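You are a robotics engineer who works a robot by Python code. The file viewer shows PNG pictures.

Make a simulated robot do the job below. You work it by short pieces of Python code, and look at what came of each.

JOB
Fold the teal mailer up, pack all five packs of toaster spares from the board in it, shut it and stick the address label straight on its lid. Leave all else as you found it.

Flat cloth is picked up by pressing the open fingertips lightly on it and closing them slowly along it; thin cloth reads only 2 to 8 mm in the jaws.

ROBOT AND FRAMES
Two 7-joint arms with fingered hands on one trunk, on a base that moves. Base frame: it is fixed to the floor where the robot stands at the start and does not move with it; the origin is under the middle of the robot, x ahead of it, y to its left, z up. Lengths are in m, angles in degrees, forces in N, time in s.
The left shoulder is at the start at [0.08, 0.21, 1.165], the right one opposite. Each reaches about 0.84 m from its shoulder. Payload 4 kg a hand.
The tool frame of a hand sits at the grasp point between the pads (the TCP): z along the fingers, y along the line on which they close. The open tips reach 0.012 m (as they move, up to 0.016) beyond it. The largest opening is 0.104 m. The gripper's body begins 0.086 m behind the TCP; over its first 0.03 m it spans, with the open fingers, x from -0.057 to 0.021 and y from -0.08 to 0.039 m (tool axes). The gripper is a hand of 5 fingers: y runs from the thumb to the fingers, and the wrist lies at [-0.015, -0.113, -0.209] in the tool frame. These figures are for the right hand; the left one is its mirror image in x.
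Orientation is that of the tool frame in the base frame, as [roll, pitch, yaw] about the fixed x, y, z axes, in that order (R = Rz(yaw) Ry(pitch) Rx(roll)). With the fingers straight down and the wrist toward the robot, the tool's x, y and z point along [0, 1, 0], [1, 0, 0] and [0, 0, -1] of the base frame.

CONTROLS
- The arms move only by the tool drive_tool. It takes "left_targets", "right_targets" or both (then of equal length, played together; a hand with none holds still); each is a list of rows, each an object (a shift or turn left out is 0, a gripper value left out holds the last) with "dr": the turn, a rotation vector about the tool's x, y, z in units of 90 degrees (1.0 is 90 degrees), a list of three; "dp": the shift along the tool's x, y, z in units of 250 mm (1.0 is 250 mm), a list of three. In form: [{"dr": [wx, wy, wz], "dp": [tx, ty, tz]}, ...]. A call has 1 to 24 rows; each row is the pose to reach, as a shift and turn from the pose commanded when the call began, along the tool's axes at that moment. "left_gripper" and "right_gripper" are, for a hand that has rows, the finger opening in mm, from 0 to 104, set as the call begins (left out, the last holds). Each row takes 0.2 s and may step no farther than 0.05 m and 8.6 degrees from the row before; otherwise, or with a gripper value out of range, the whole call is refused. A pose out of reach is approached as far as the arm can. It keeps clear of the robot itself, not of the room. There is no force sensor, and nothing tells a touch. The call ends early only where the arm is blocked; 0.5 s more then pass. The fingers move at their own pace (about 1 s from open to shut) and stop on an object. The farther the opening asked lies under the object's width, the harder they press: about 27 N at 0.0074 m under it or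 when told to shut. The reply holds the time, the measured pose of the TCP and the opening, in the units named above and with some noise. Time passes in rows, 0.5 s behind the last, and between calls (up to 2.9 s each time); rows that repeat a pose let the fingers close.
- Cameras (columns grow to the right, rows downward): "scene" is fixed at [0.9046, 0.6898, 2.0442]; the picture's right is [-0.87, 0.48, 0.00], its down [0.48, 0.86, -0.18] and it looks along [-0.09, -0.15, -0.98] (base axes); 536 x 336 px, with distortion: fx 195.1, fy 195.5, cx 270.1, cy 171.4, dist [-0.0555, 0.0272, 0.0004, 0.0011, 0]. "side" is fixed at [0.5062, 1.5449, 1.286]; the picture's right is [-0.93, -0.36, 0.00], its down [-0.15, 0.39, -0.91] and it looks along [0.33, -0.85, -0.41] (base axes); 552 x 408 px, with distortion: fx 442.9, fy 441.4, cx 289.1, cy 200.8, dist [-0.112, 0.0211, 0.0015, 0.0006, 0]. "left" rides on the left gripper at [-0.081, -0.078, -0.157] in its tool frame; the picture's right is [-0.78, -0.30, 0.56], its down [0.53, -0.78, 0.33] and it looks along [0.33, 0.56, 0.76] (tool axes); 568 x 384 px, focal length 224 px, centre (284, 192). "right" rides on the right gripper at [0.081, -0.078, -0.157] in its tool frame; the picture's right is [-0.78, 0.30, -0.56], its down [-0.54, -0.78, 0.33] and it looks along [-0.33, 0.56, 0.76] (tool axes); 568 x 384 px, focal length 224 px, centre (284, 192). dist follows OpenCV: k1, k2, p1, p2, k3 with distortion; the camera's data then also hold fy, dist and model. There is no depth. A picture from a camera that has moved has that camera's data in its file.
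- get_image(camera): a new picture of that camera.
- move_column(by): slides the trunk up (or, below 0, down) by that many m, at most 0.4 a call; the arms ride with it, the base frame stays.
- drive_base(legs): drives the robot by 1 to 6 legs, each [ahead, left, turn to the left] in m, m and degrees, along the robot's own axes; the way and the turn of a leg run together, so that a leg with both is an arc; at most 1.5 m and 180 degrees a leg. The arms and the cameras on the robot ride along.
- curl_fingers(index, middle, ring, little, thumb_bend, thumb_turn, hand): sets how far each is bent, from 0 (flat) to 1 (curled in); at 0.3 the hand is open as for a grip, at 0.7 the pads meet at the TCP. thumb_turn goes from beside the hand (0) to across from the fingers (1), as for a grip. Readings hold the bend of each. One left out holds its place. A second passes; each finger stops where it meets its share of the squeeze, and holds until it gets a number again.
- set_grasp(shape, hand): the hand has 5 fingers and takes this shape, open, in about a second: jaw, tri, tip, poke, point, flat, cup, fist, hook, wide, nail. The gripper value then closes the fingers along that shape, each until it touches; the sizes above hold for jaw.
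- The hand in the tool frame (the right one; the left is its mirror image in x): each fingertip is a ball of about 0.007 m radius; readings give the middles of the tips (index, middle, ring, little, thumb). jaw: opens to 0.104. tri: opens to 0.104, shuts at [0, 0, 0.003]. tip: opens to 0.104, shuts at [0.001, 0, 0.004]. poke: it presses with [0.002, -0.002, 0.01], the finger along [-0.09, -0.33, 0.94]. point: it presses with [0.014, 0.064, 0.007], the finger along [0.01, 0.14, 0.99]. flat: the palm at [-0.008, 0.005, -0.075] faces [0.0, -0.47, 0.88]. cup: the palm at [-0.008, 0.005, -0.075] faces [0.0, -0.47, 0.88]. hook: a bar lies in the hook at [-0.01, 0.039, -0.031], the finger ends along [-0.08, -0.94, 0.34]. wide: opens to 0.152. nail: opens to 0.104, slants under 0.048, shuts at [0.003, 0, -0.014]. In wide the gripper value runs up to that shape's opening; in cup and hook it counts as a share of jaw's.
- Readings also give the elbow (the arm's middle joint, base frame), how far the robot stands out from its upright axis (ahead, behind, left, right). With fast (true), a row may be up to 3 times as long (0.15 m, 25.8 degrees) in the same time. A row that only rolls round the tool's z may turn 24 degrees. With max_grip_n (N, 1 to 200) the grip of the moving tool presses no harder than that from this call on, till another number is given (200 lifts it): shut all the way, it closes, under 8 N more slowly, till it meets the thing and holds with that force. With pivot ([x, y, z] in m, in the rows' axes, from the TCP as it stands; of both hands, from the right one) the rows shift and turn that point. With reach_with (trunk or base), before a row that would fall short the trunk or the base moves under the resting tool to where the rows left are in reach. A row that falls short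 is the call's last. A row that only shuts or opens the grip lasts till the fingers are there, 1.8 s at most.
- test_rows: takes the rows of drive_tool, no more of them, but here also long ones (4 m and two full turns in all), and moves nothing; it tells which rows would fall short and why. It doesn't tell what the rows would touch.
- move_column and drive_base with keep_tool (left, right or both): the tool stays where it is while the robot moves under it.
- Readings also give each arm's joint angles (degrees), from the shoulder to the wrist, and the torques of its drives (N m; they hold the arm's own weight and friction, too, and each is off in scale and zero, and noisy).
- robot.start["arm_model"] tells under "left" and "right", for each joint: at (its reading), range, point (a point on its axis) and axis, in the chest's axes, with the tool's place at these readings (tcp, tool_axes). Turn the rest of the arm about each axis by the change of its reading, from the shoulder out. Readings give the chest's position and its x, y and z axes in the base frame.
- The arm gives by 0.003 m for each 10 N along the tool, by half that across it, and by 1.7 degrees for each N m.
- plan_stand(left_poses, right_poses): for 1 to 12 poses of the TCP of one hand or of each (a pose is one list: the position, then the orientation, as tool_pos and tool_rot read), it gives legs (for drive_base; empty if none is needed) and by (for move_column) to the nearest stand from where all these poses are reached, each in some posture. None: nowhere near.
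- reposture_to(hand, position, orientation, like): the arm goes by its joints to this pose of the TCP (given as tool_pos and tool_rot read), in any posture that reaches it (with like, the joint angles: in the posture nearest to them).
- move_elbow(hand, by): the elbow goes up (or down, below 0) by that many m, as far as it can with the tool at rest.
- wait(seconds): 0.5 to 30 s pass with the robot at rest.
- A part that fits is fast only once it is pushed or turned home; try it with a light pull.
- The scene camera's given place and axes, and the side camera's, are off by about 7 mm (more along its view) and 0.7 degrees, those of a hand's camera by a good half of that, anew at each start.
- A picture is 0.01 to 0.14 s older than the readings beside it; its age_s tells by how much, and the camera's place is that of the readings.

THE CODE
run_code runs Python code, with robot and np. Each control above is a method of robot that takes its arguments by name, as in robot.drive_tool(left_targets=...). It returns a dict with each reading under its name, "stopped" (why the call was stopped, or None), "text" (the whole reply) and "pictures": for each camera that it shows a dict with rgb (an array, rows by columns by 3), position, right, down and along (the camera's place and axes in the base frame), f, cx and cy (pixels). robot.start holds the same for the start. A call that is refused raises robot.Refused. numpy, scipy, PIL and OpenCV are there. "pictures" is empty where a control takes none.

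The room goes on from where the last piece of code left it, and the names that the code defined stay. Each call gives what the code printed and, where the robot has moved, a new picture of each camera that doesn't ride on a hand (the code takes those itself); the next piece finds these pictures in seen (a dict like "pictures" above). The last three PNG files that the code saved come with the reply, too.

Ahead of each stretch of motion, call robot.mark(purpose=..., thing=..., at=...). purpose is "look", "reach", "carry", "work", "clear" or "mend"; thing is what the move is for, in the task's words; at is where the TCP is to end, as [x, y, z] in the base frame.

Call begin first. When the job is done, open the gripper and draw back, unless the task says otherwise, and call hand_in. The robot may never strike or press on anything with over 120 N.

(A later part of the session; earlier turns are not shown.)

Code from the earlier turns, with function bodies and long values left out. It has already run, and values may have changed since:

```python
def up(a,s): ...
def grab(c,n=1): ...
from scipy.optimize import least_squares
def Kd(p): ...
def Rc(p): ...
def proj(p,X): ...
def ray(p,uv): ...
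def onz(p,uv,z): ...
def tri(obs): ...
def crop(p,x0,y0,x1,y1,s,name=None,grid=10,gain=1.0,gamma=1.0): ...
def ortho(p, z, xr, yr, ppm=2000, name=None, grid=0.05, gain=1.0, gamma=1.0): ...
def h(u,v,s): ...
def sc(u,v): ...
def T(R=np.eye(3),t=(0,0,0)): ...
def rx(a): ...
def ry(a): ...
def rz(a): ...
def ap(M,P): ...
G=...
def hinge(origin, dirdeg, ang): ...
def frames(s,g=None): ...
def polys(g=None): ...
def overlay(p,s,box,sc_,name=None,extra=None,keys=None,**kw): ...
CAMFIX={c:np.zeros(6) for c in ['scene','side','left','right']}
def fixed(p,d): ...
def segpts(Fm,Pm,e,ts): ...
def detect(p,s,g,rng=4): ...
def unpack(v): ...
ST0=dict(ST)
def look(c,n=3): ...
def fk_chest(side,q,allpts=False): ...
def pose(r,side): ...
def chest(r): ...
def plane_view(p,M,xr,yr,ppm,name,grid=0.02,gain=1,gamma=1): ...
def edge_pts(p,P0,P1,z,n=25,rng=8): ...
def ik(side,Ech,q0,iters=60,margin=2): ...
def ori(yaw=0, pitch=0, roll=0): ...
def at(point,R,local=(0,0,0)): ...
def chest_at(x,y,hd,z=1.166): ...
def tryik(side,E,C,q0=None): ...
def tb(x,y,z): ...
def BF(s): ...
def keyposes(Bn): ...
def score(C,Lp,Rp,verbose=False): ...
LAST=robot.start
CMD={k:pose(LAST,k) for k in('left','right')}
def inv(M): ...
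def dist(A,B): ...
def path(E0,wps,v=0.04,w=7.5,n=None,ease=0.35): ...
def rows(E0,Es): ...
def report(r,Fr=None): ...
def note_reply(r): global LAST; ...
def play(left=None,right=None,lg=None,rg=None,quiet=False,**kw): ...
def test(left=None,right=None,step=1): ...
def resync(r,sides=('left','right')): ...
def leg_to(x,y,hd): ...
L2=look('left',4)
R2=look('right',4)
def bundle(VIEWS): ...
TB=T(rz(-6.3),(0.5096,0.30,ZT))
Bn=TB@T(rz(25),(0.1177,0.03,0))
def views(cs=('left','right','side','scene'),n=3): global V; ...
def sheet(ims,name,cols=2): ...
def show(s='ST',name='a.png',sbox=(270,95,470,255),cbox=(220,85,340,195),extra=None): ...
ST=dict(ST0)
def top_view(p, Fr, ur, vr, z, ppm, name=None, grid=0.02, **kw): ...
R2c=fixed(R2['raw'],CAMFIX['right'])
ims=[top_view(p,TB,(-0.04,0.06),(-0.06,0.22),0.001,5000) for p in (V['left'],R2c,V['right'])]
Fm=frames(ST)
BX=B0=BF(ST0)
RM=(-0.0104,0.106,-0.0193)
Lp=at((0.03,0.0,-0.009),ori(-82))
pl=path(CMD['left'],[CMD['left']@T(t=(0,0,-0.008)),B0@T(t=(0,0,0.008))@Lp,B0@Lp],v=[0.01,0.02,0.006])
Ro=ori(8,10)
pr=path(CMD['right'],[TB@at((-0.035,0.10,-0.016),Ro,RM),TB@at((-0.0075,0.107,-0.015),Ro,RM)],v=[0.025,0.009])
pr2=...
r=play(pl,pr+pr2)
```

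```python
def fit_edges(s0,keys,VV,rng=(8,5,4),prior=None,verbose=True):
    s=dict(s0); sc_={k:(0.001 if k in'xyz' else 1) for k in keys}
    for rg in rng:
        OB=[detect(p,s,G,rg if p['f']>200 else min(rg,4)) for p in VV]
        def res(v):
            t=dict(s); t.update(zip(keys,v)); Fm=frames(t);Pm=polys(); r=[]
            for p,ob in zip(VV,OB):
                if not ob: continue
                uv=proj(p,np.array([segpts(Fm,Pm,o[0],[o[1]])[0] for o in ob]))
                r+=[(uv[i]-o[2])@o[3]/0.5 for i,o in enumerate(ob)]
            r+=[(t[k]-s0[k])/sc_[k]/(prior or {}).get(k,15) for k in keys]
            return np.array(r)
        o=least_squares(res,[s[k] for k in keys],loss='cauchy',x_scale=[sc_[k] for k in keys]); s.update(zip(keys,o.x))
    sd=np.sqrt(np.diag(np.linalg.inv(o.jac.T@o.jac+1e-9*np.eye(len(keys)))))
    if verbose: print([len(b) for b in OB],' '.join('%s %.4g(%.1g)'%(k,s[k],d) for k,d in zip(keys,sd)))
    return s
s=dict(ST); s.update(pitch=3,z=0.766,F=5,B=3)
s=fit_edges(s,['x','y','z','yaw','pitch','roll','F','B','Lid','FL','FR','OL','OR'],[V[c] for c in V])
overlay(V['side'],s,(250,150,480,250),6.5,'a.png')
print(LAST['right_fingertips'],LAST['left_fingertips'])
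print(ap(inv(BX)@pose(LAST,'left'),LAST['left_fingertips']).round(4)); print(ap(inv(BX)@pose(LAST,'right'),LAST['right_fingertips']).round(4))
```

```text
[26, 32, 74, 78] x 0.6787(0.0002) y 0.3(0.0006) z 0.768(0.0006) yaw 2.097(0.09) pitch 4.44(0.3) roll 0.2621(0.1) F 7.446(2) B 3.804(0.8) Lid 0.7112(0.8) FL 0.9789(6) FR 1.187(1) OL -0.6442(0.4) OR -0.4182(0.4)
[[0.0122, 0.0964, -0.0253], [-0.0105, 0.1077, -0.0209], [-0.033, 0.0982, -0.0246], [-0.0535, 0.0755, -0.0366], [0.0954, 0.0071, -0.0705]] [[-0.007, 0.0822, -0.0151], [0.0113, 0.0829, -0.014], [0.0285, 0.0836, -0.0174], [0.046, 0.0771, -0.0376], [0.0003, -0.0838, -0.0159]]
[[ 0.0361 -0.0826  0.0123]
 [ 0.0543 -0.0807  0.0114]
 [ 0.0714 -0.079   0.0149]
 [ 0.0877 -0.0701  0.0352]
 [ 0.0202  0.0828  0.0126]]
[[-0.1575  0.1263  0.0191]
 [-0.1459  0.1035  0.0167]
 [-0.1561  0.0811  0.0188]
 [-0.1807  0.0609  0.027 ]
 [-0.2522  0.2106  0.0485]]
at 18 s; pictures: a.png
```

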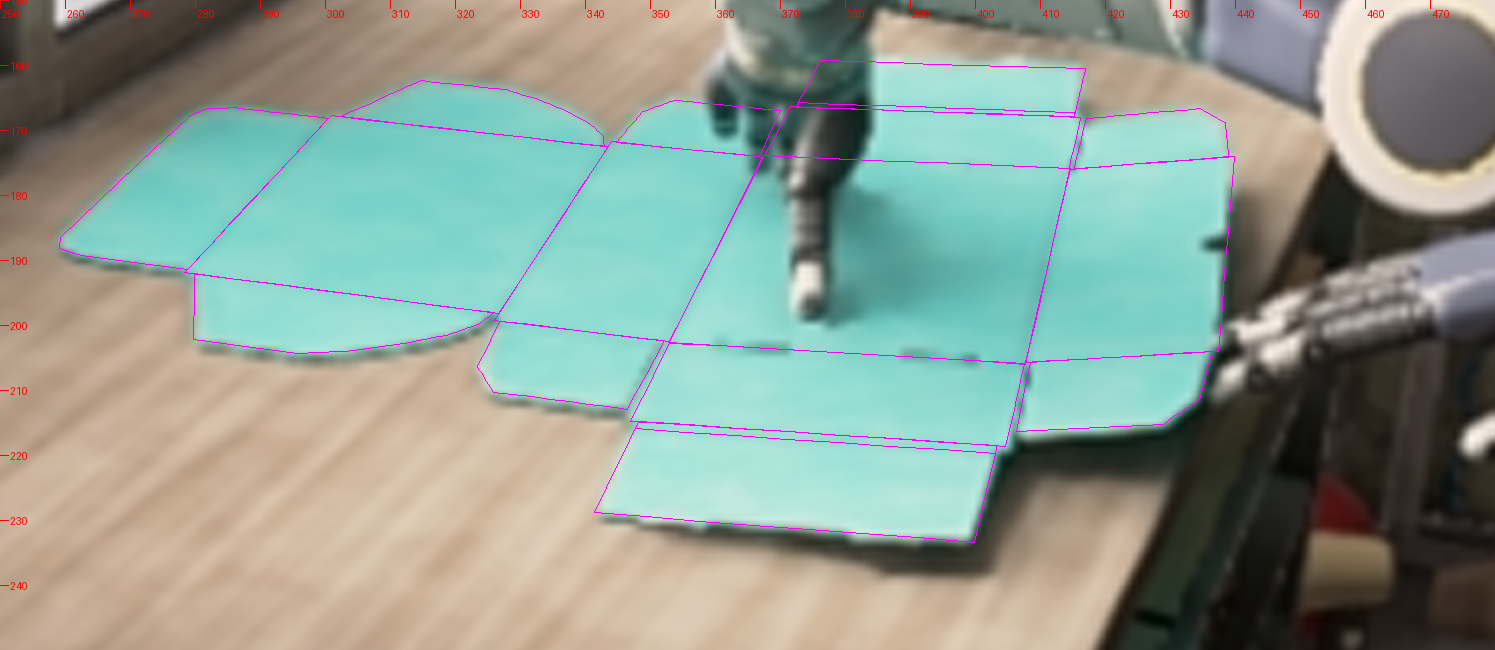

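```python
ST=s
def arcF(th,rho,v,off=0.0095,zh=0.001):
    t=np.radians(th); return (-0.0755-rho*np.cos(t)-off*np.sin(t),v,zh+rho*np.sin(t)-off*np.cos(t))
wp=[B0@at(arcF(th,0.063,v),ori(y,p),RM) for th,v,y,p in((30,0.083,0,10),(45,0.06,2,10),(60,0.045,4,9),(75,0.037,5,8),(90,0.033,5,6),(101,0.033,5,5),(112,0.033,5,4))]
pr=path(CMD['right'],wp,v=0.009,ease=0.2)
pl=path(CMD['left'],[B0@at((0.026,0.0,-0.0115),ori(-82))],n=3)
test(right=pr)
robot.mark(purpose='work',thing='teal mailer front wall',at=pr[-1][:3,3].tolist())
r=play(pl,pr)
ST.update(pitch=0,roll=0,z=0.762,F=112,B=0,Lid=0,FL=0,FR=0,OL=0,OR=0)
views(); show()
```

```text
right every row is in reach
right fingertips at the last pose, as now bent (base frame): [[0.602, 0.354, 0.828], [0.618, 0.333, 0.828], [0.609, 0.31, 0.828], [0.589, 0.287, 0.839], [0.5, 0.427, 0.868]]
reply: ["left joints allow a turn about the tool's z of: [20.0, -120.0]", "right joints allow a turn about the tool's z of: [120.0, -200.0]"]
left pos [ 0.0299 -0.0002 -0.0054] lag mm [ 3.9 -0.2  6.1] deg 0.9 gap 0.1519 q [-5, 52, -8, 34, 39, -64, -60] tq [-2.08, 9.54, 0.91, 3.45, 0.22, -0.61, -0.18]
right pos [-0.1665  0.0364  0.0382] lag mm [-0.9  2.1  1.9] deg 0.4 gap 0.1162 q [-2, 9, -28, 104, 0, -71, 6] tq [-0.74, 7.04, 0.38, 7.51, 0.06, 2.19, 0.19]
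t 21.8 stopped None
at 22 s; pictures: scene, side, a.png
```

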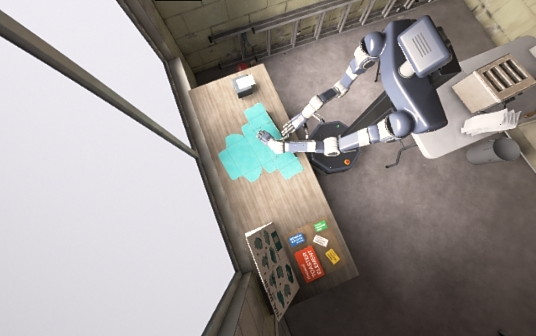

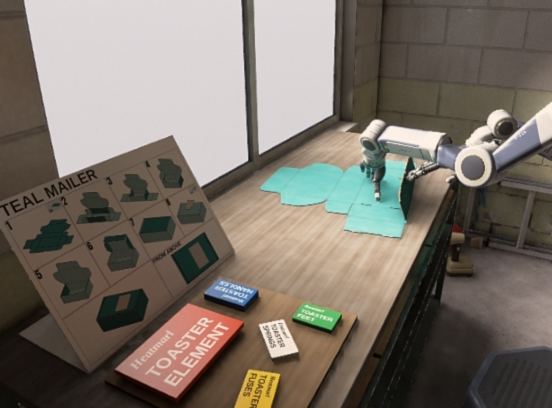

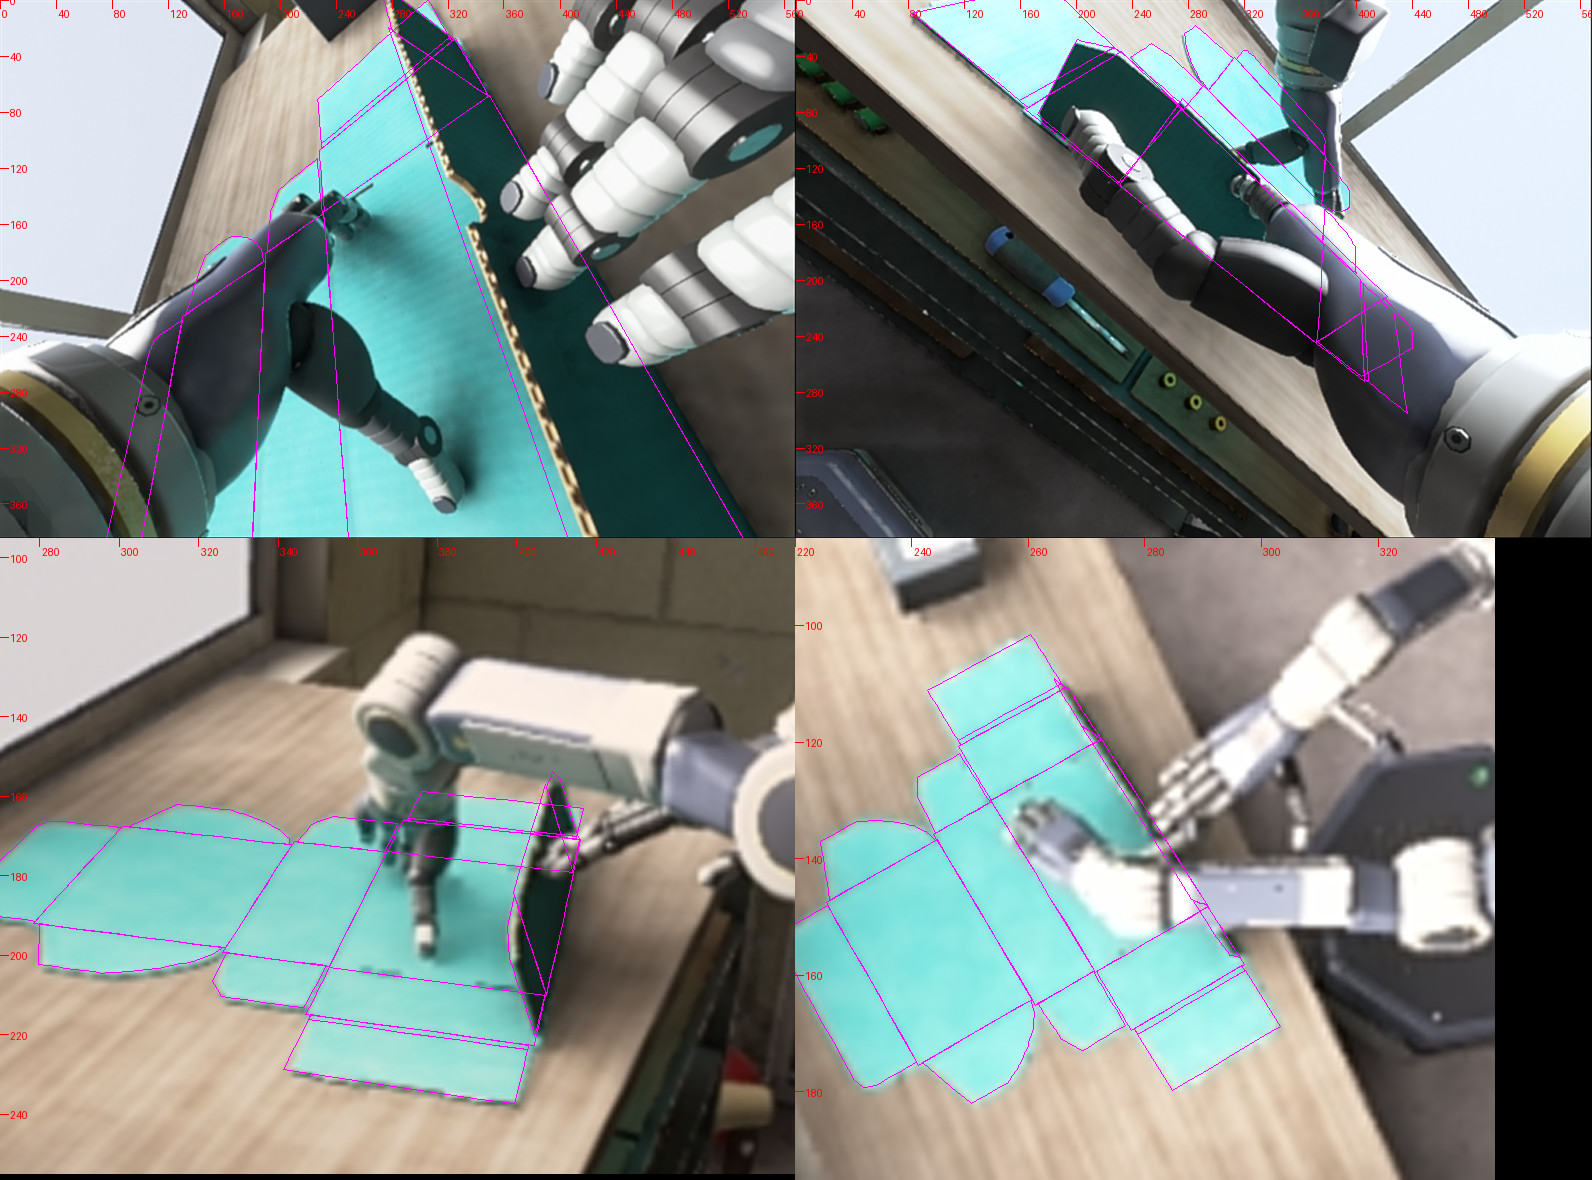

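```python
def fit_obs(s0,keys,obs,prior=None,verbose=True):
    """obs: (picture, panel, local point (x,y) or edge ((x,y),(x,y)), pixel)"""
    sc_={k:(0.001 if k in('x','y','z') else 1) for k in keys}
    def res(v):
        t=dict(s0); t.update(zip(keys,v)); Fm=frames(t); r=[]
        for p,k,loc,uv in obs:
            loc=np.array(loc,float)
            if loc.ndim==1: r+=list(proj(p,ap(Fm[k],np.r_[loc,0]))[0]-uv)
            else:
                W=ap(Fm[k],np.c_[loc,[0,0]]); d=ray(p,uv)[0]; n=np.cross(W[0]-p['position'],W[1]-p['position']); r.append(p['f']*d@n/np.linalg.norm(n))
        r+=[(t[k]-s0[k])/sc_[k]/(prior or {}).get(k,40) for k in keys]
        return np.array(r)
    o=least_squares(res,[s0[k] for k in keys],loss='soft_l1',x_scale=[sc_[k] for k in keys]); s=dict(s0); s.update(zip(keys,o.x))
    sd=np.sqrt(np.diag(np.linalg.inv(o.jac.T@o.jac+1e-9*np.eye(len(keys)))))
    if verbose: print(' '.join('%s %.4g(%.1g)'%(k,s[k],d) for k,d in zip(keys,sd)),'| res',o.fun[:-len(keys)].round(1))
    return s
FTOP=((G['hf'],-0.1),(G['hf'],0.1))
s=fit_obs(ST,['F'],[(V['left'],'F',FTOP,(593/1.4,530/1.4)),(V['left'],'F',FTOP,(490/1.4,280/1.4)),(V['left'],'F',FTOP,(430/1.4,115/1.4))])
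pr=path(CMD['right'],[B0@at(arcF(85,0.063,0.033),ori(5,4),RM),B0@at((-0.125,0.04,0.06),ori(5,2),RM)],v=0.015)
robot.mark(purpose='clear',thing='teal mailer front wall',at=pr[-1][:3,3].tolist())
r=play(right=pr)
ST['F']=80
views(); show()
```

```text
F 108.6(0.4) | res [ 1.8 -2.  -0.1]
reply: ["right joints allow a turn about the tool's z of: [70.0, -220.0]"]
left pos [ 0.0291  0.0007 -0.0054] lag mm [3.1 0.7 6.1] deg 1.2 gap 0.1518 q [-5, 52, -8, 34, 39, -64, -60] tq [-1.38, 10.32, 0.72, 3.19, 0.06, -0.51, -0.29]
right pos [-0.2316  0.0432  0.0374] lag mm [-0.8  2.   0.4] deg 0.3 gap 0.1158 q [-2, -2, -28, 116, -4, -74, 4] tq [-0.21, 4.5, 0.19, 7.33, 0.01, 1.56, 0.19]
t 23.4 stopped None
at 24 s; pictures: scene, side, a.png
```

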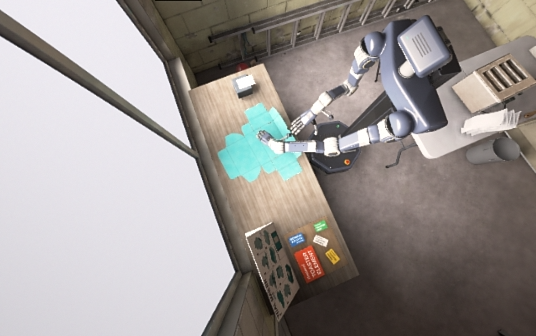

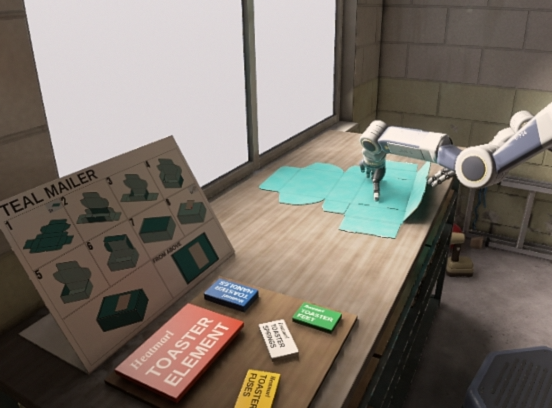

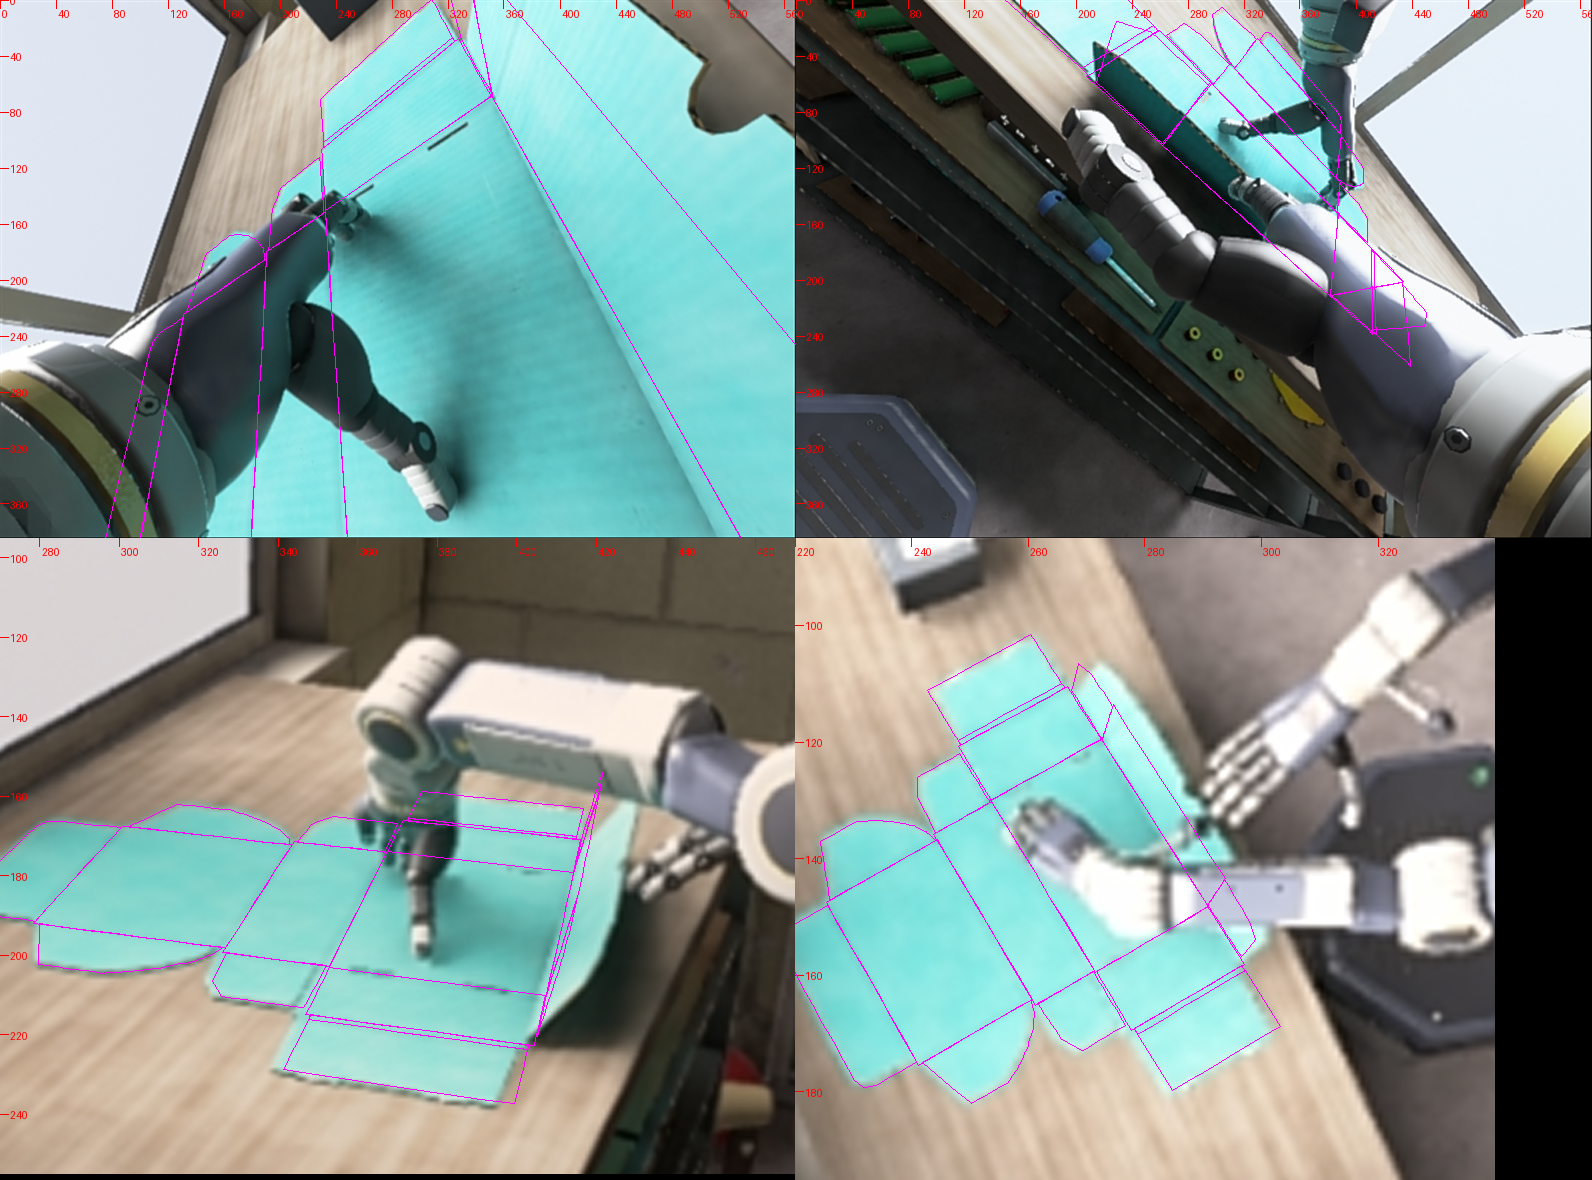

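```python
s=dict(ST); s.update(F=58,yaw=0.5)
s=fit_edges(s,['x','y','z','yaw','F','FL','FR'],[V[c] for c in V],prior={'z':1})
s=fit_obs(s,['F'],[(V['left'],'F',FTOP,(645/1.4,12/1.4)),(V['left'],'F',FTOP,(700/1.4,55/1.4)),(V['left'],'F',FTOP,(785/1.4,125/1.4))])
ST=s
print(ap(inv(frames(s)['F'])@pose(LAST,'right'),LAST['right_fingertips']).round(4))
overlay(V['side'],s,(330,140,450,245),9,'a.png')
```

```text
[30, 38, 62, 77] x 0.6821(0.0002) y 0.3014(0.0003) z 0.7603(0.0002) yaw 0.8421(0.07) F 55.25(0.7) FL -6.105(0.7) FR 0.3264(0.5)
F 54.34(0.6) | res [-0.4  0.2  0.1]
[[ 0.0938 -0.0586 -0.0163]
 [ 0.0816 -0.0373 -0.0096]
 [ 0.0892 -0.0139 -0.0122]
 [ 0.1099  0.0087 -0.0214]
 [ 0.1853 -0.1318 -0.0722]]
at 24 s; pictures: a.png
```

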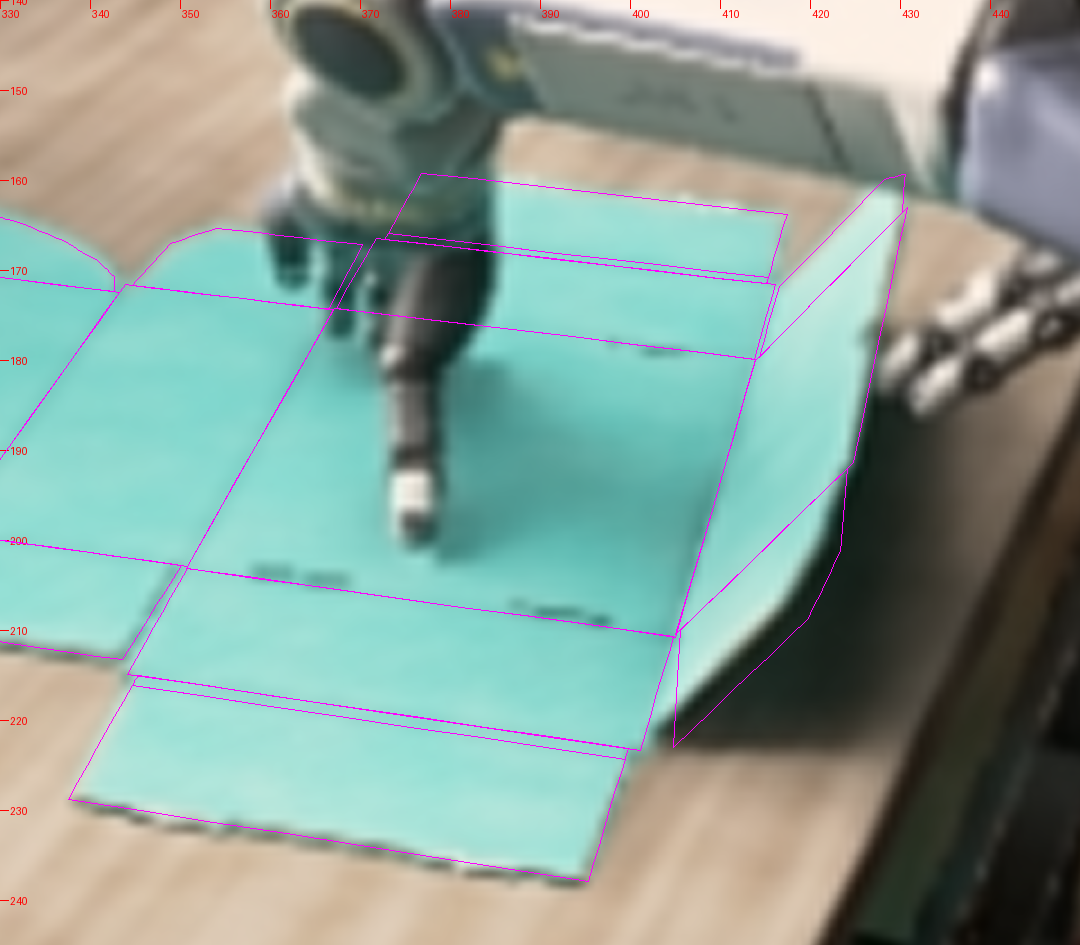

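```python
BX=BF(ST)
pr=path(CMD['right'],[BX@at((-0.158,0.04,0.036),ori(5,4),RM)],v=0.015)
robot.mark(purpose='clear',thing='teal mailer front wall',at=pr[-1][:3,3].tolist())
r=play(right=pr)
views(); s=dict(ST); s.update(F=45,FL=0,z=0.761)
s=fit_edges(s,['x','y','z','yaw','F'],[V[c] for c in ('side','scene','right')],prior={'z':1})
print(ap(inv(frames(s)['F'])@pose(LAST,'right'),LAST['right_fingertips']).round(4))
show(s)
```

```text
reply: ["right joints allow a turn about the tool's z of: [70.0, -240.0]"]
left pos [ 0.0242  0.0011 -0.0054] lag mm [3.  1.1 6.1] deg 1.2 gap 0.1517 q [-5, 52, -8, 34, 39, -64, -60] tq [-1.83, 10.6, 0.64, 3.19, 0.04, -0.48, -0.26]
right pos [-0.2634  0.0439  0.0095] lag mm [-0.5  2.6  0.1] deg 0.3 gap 0.1158 q [-2, -13, -28, 116, -9, -64, 4] tq [-0.02, 3.07, -0.23, 7.45, 0.06, 1.46, 0.23]
t 25.6 stopped None
[62, 77, 30] x 0.6816(0.0004) y 0.3026(0.0004) z 0.7609(0.0002) yaw 0.8272(0.09) F 53.12(1)
[[ 0.0895 -0.0631 -0.0505]
 [ 0.0777 -0.0416 -0.044 ]
 [ 0.0855 -0.0183 -0.0469]
 [ 0.1064  0.0039 -0.0566]
 [ 0.1795 -0.1381 -0.1065]]
at 26 s; pictures: scene, side, a.png
```

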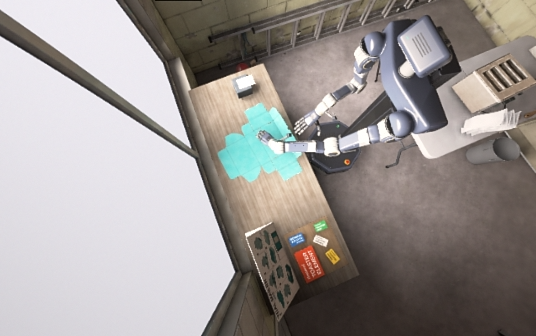

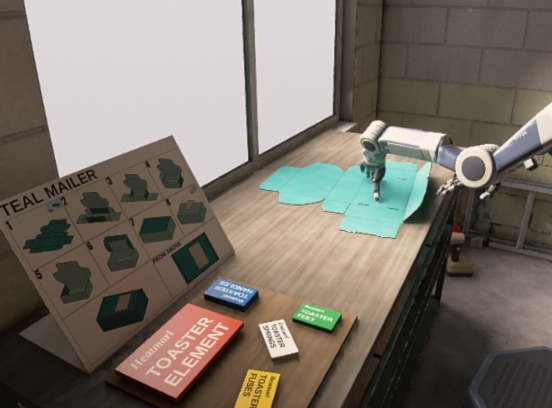

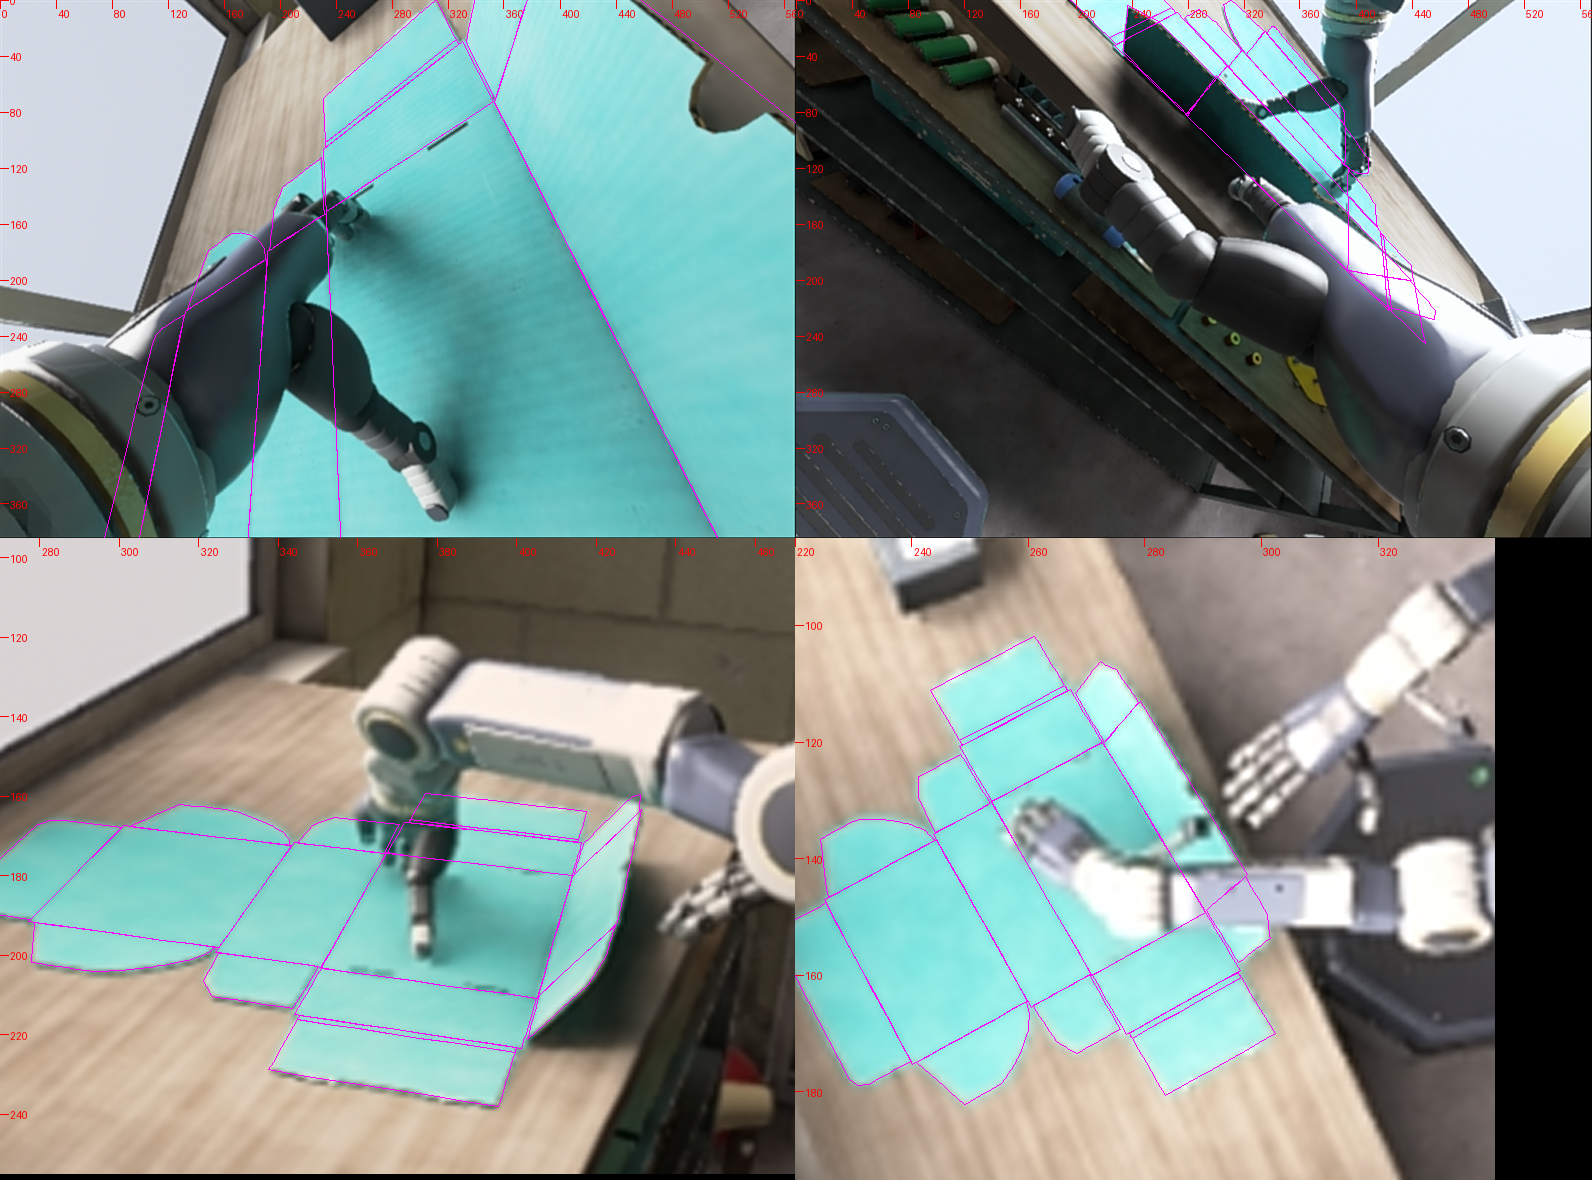

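```python
ST=s; ST['z']=0.762; BX=BF(ST)
def arcF(th,rho,v,off=0.0085,zh=0.001):
    t=np.radians(th); return (-0.0765-rho*np.cos(t)-off*np.sin(t),v,zh+rho*np.sin(t)-off*np.cos(t))
wp=[BX@at(arcF(th,0.064,0.02),ori(4,p),RM) for th,p in((58,6),(80,6),(100,6),(120,6),(135,5),(149,4))]
pr=path(CMD['right'],wp,v=0.016,ease=0.3)
pl=path(CMD['left'],[T(t=(0.003,0,-0.004))@CMD['left']],n=3)
robot.mark(purpose='work',thing='teal mailer front wall',at=pr[-1][:3,3].tolist())
r=play(pl,pr)
views(); Vmax=V; s=dict(ST); s['F']=146; show(s,'a.png')
wp=[BX@at(arcF(th,0.064,0.02),ori(4,p),RM) for th,p in((120,5),(90,5),(66,5))]
pr=path(CMD['right'],wp,v=0.025,ease=0.3)
robot.mark(purpose='clear',thing='teal mailer front wall',at=pr[-1][:3,3].tolist())
r=play(right=pr)
views(); s['F']=80; show(s,'b.png')
```

```text
reply: ["left joints allow a turn about the tool's z of: [10.0, -120.0]", "right joints allow a turn about the tool's z of: [90.0, -180.0]"]
left pos [ 0.0261 -0.0019 -0.0067] lag mm [ 1.5 -0.7  8.8] deg 1.3 gap 0.1512 q [-5, 53, -8, 32, 39, -63, -62] tq [-1.18, 8.71, 0.61, 1.78, -0.21, -0.34, -0.1]
right pos [-0.1318  0.024   0.0195] lag mm [-0.9  0.9  4.9] deg 1.4 gap 0.1158 q [-4, 14, -27, 94, 0, -65, 10] tq [0.06, 6.7, 0.85, 4.3, -0.1, 0.86, 0.21]
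t 28.1 stopped None
reply: ["right joints allow a turn about the tool's z of: [80.0, -220.0]"]
left pos [ 0.0277 -0.0027 -0.0066] lag mm [ 3.1 -1.4  8.9] deg 1.4 gap 0.1512 q [-5, 53, -8, 32, 39, -63, -61] tq [-1.39, 7.39, 0.24, 1.9, -0.44, -0.59, -0.2]
right pos [-0.2151  0.0245  0.0287] lag mm [-0.4  1.4  1.2] deg 0.3 gap 0.1158 q [-2, -2, -27, 112, -5, -68, 5] tq [-0.5, 4.95, 0.08, 7.26, 0.03, 1.31, 0.23]
t 29.4 stopped None
at 29 s; pictures: scene, side, a.png, b.png
```

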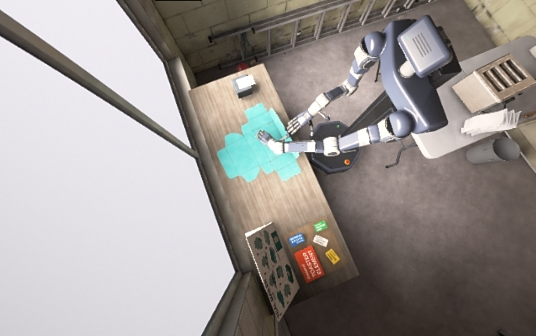

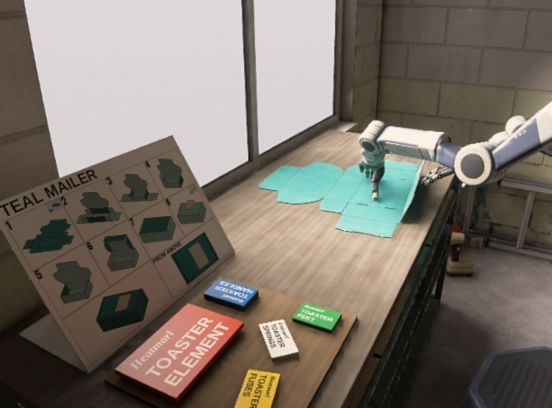

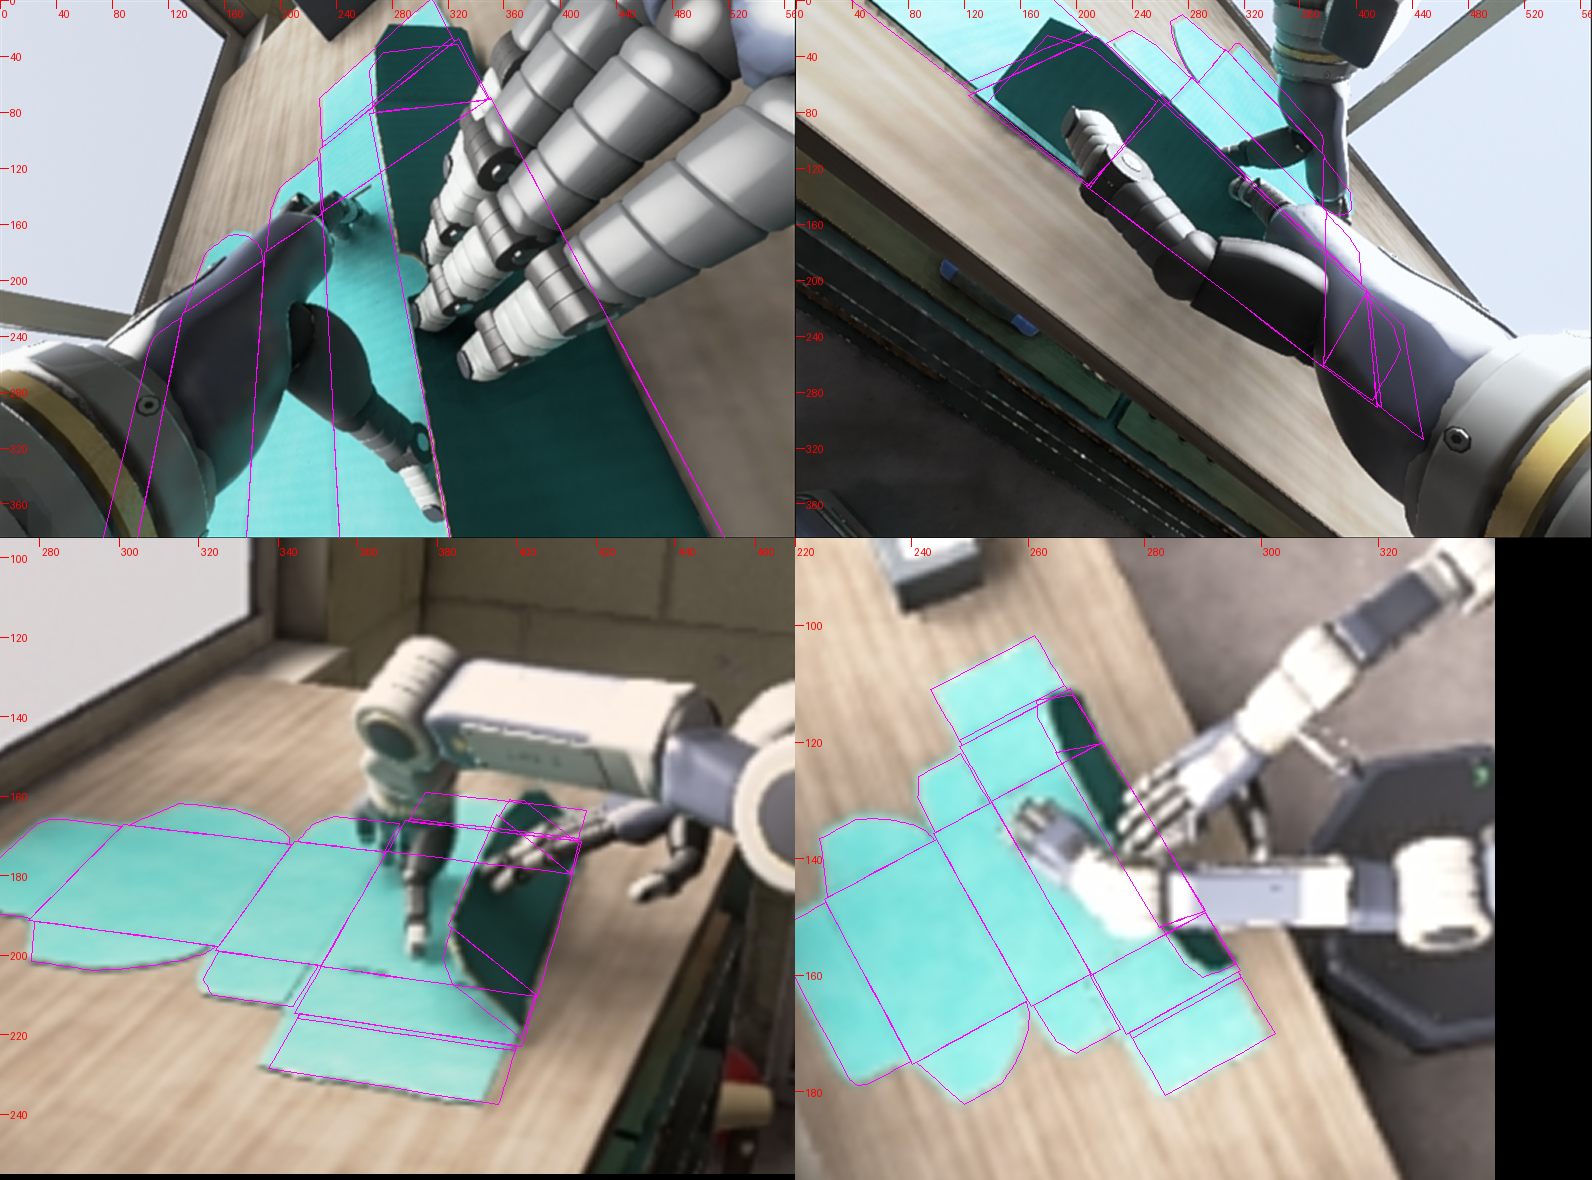

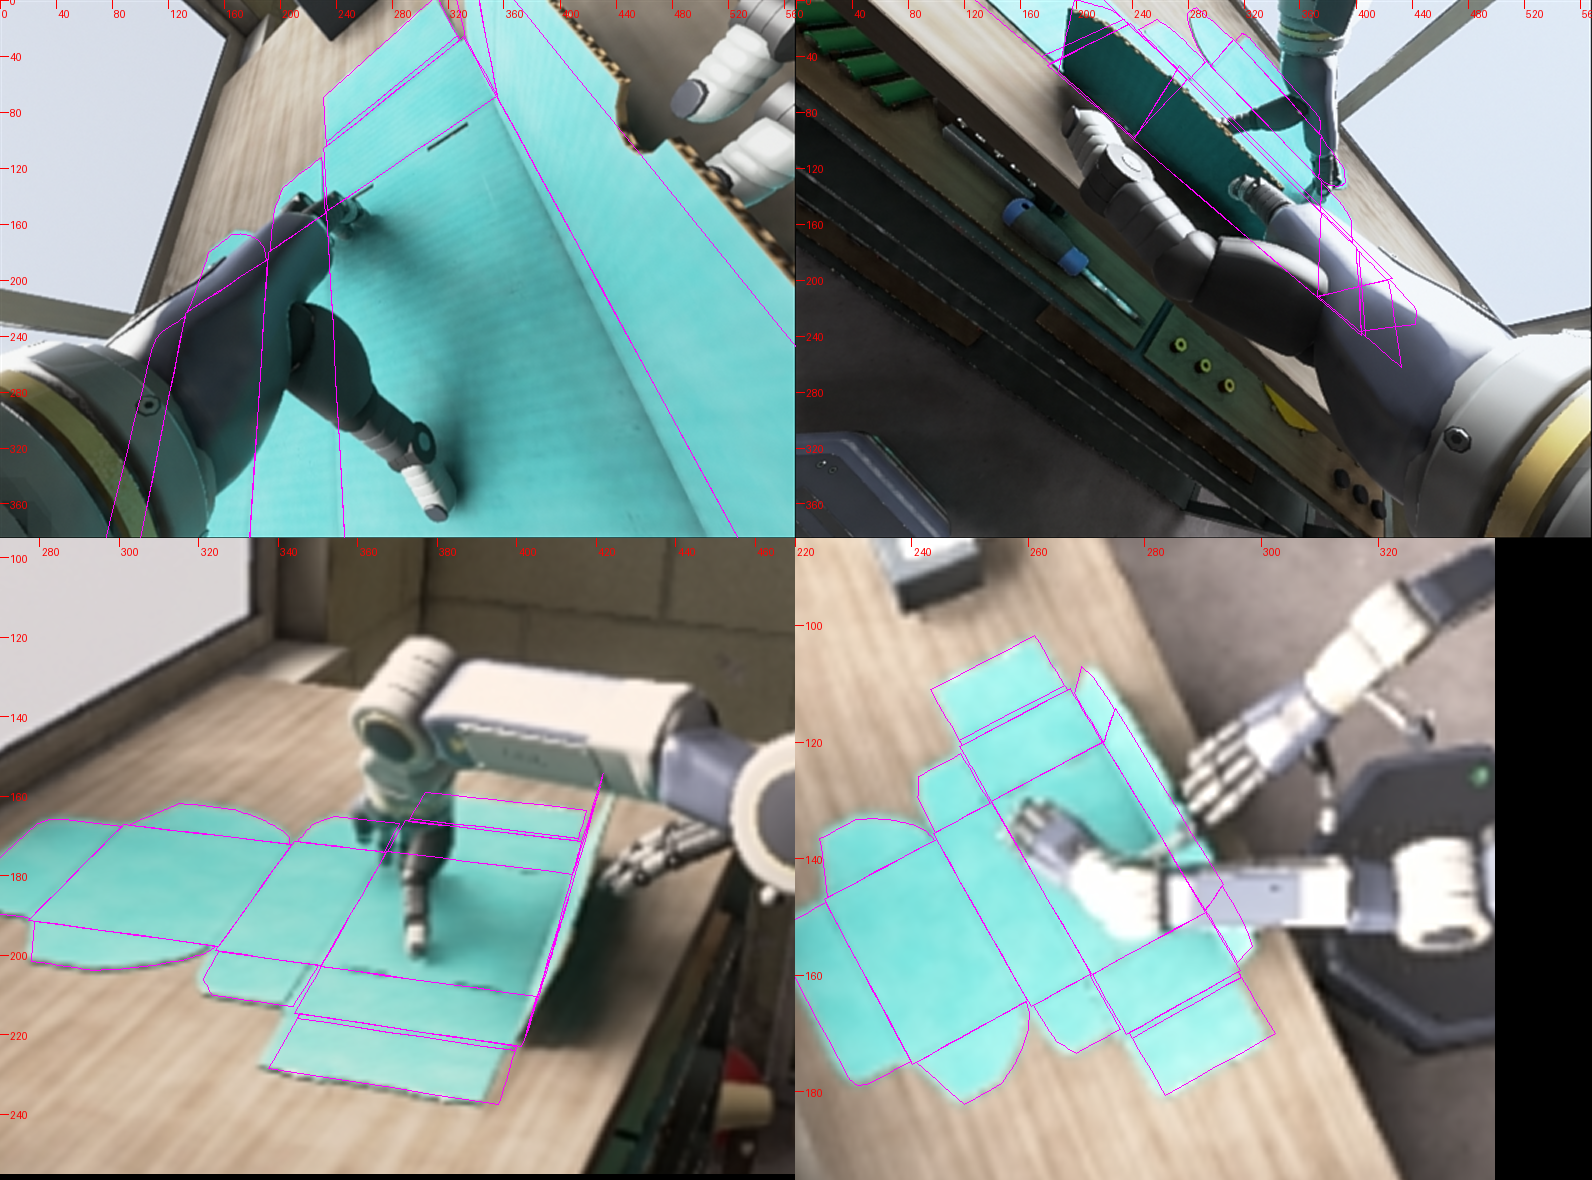

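```python
s=dict(ST); s.update(F=73,yaw=-0.3,z=0.761)
s=fit_edges(s,['x','y','z','yaw','OL','OR'],[V[c] for c in ('side','scene','right','left')],prior={'z':1})
s=fit_obs(s,['F'],[(V['left'],'F',FTOP,(572/1.4,8/1.4)),(V['left'],'F',FTOP,(625/1.4,72/1.4)),(V['left'],'F',FTOP,(672/1.4,140/1.4)),(V['left'],'F',FTOP,(790/1.4,275/1.4))])
ST=s
s2=fit_obs(dict(s,F=146),['F'],[(Vmax['left'],'F',FTOP,(447/1.4,520/1.4)),(Vmax['left'],'F',FTOP,(420/1.4,350/1.4)),(Vmax['left'],'F',FTOP,(385/1.4,180/1.4))])
sheet([overlay(V['side'],s,(250,140,450,245),7),overlay(Vmax['side'],s2,(250,140,450,245),7)],'a.png',cols=1)
sheet([overlay(Vmax['left'],s2,(220,0,400,130),5,gain=1.3),overlay(Vmax['right'],s2,(100,0,280,130),5,gain=1.3)],'b.png')
```

```text
[57, 74, 33, 30] x 0.686(0.0003) y 0.3021(0.0002) z 0.7611(0.0002) yaw -0.2518(0.06) OL -0.2139(0.3) OR 0.2186(0.2)
F 70.76(0.4) | res [ 3.6  2.7 -0.9 -1. ]
F 129.7(0.9) | res [-0.3  1.8 -1.5]
at 29 s; pictures: a.png, b.png
```

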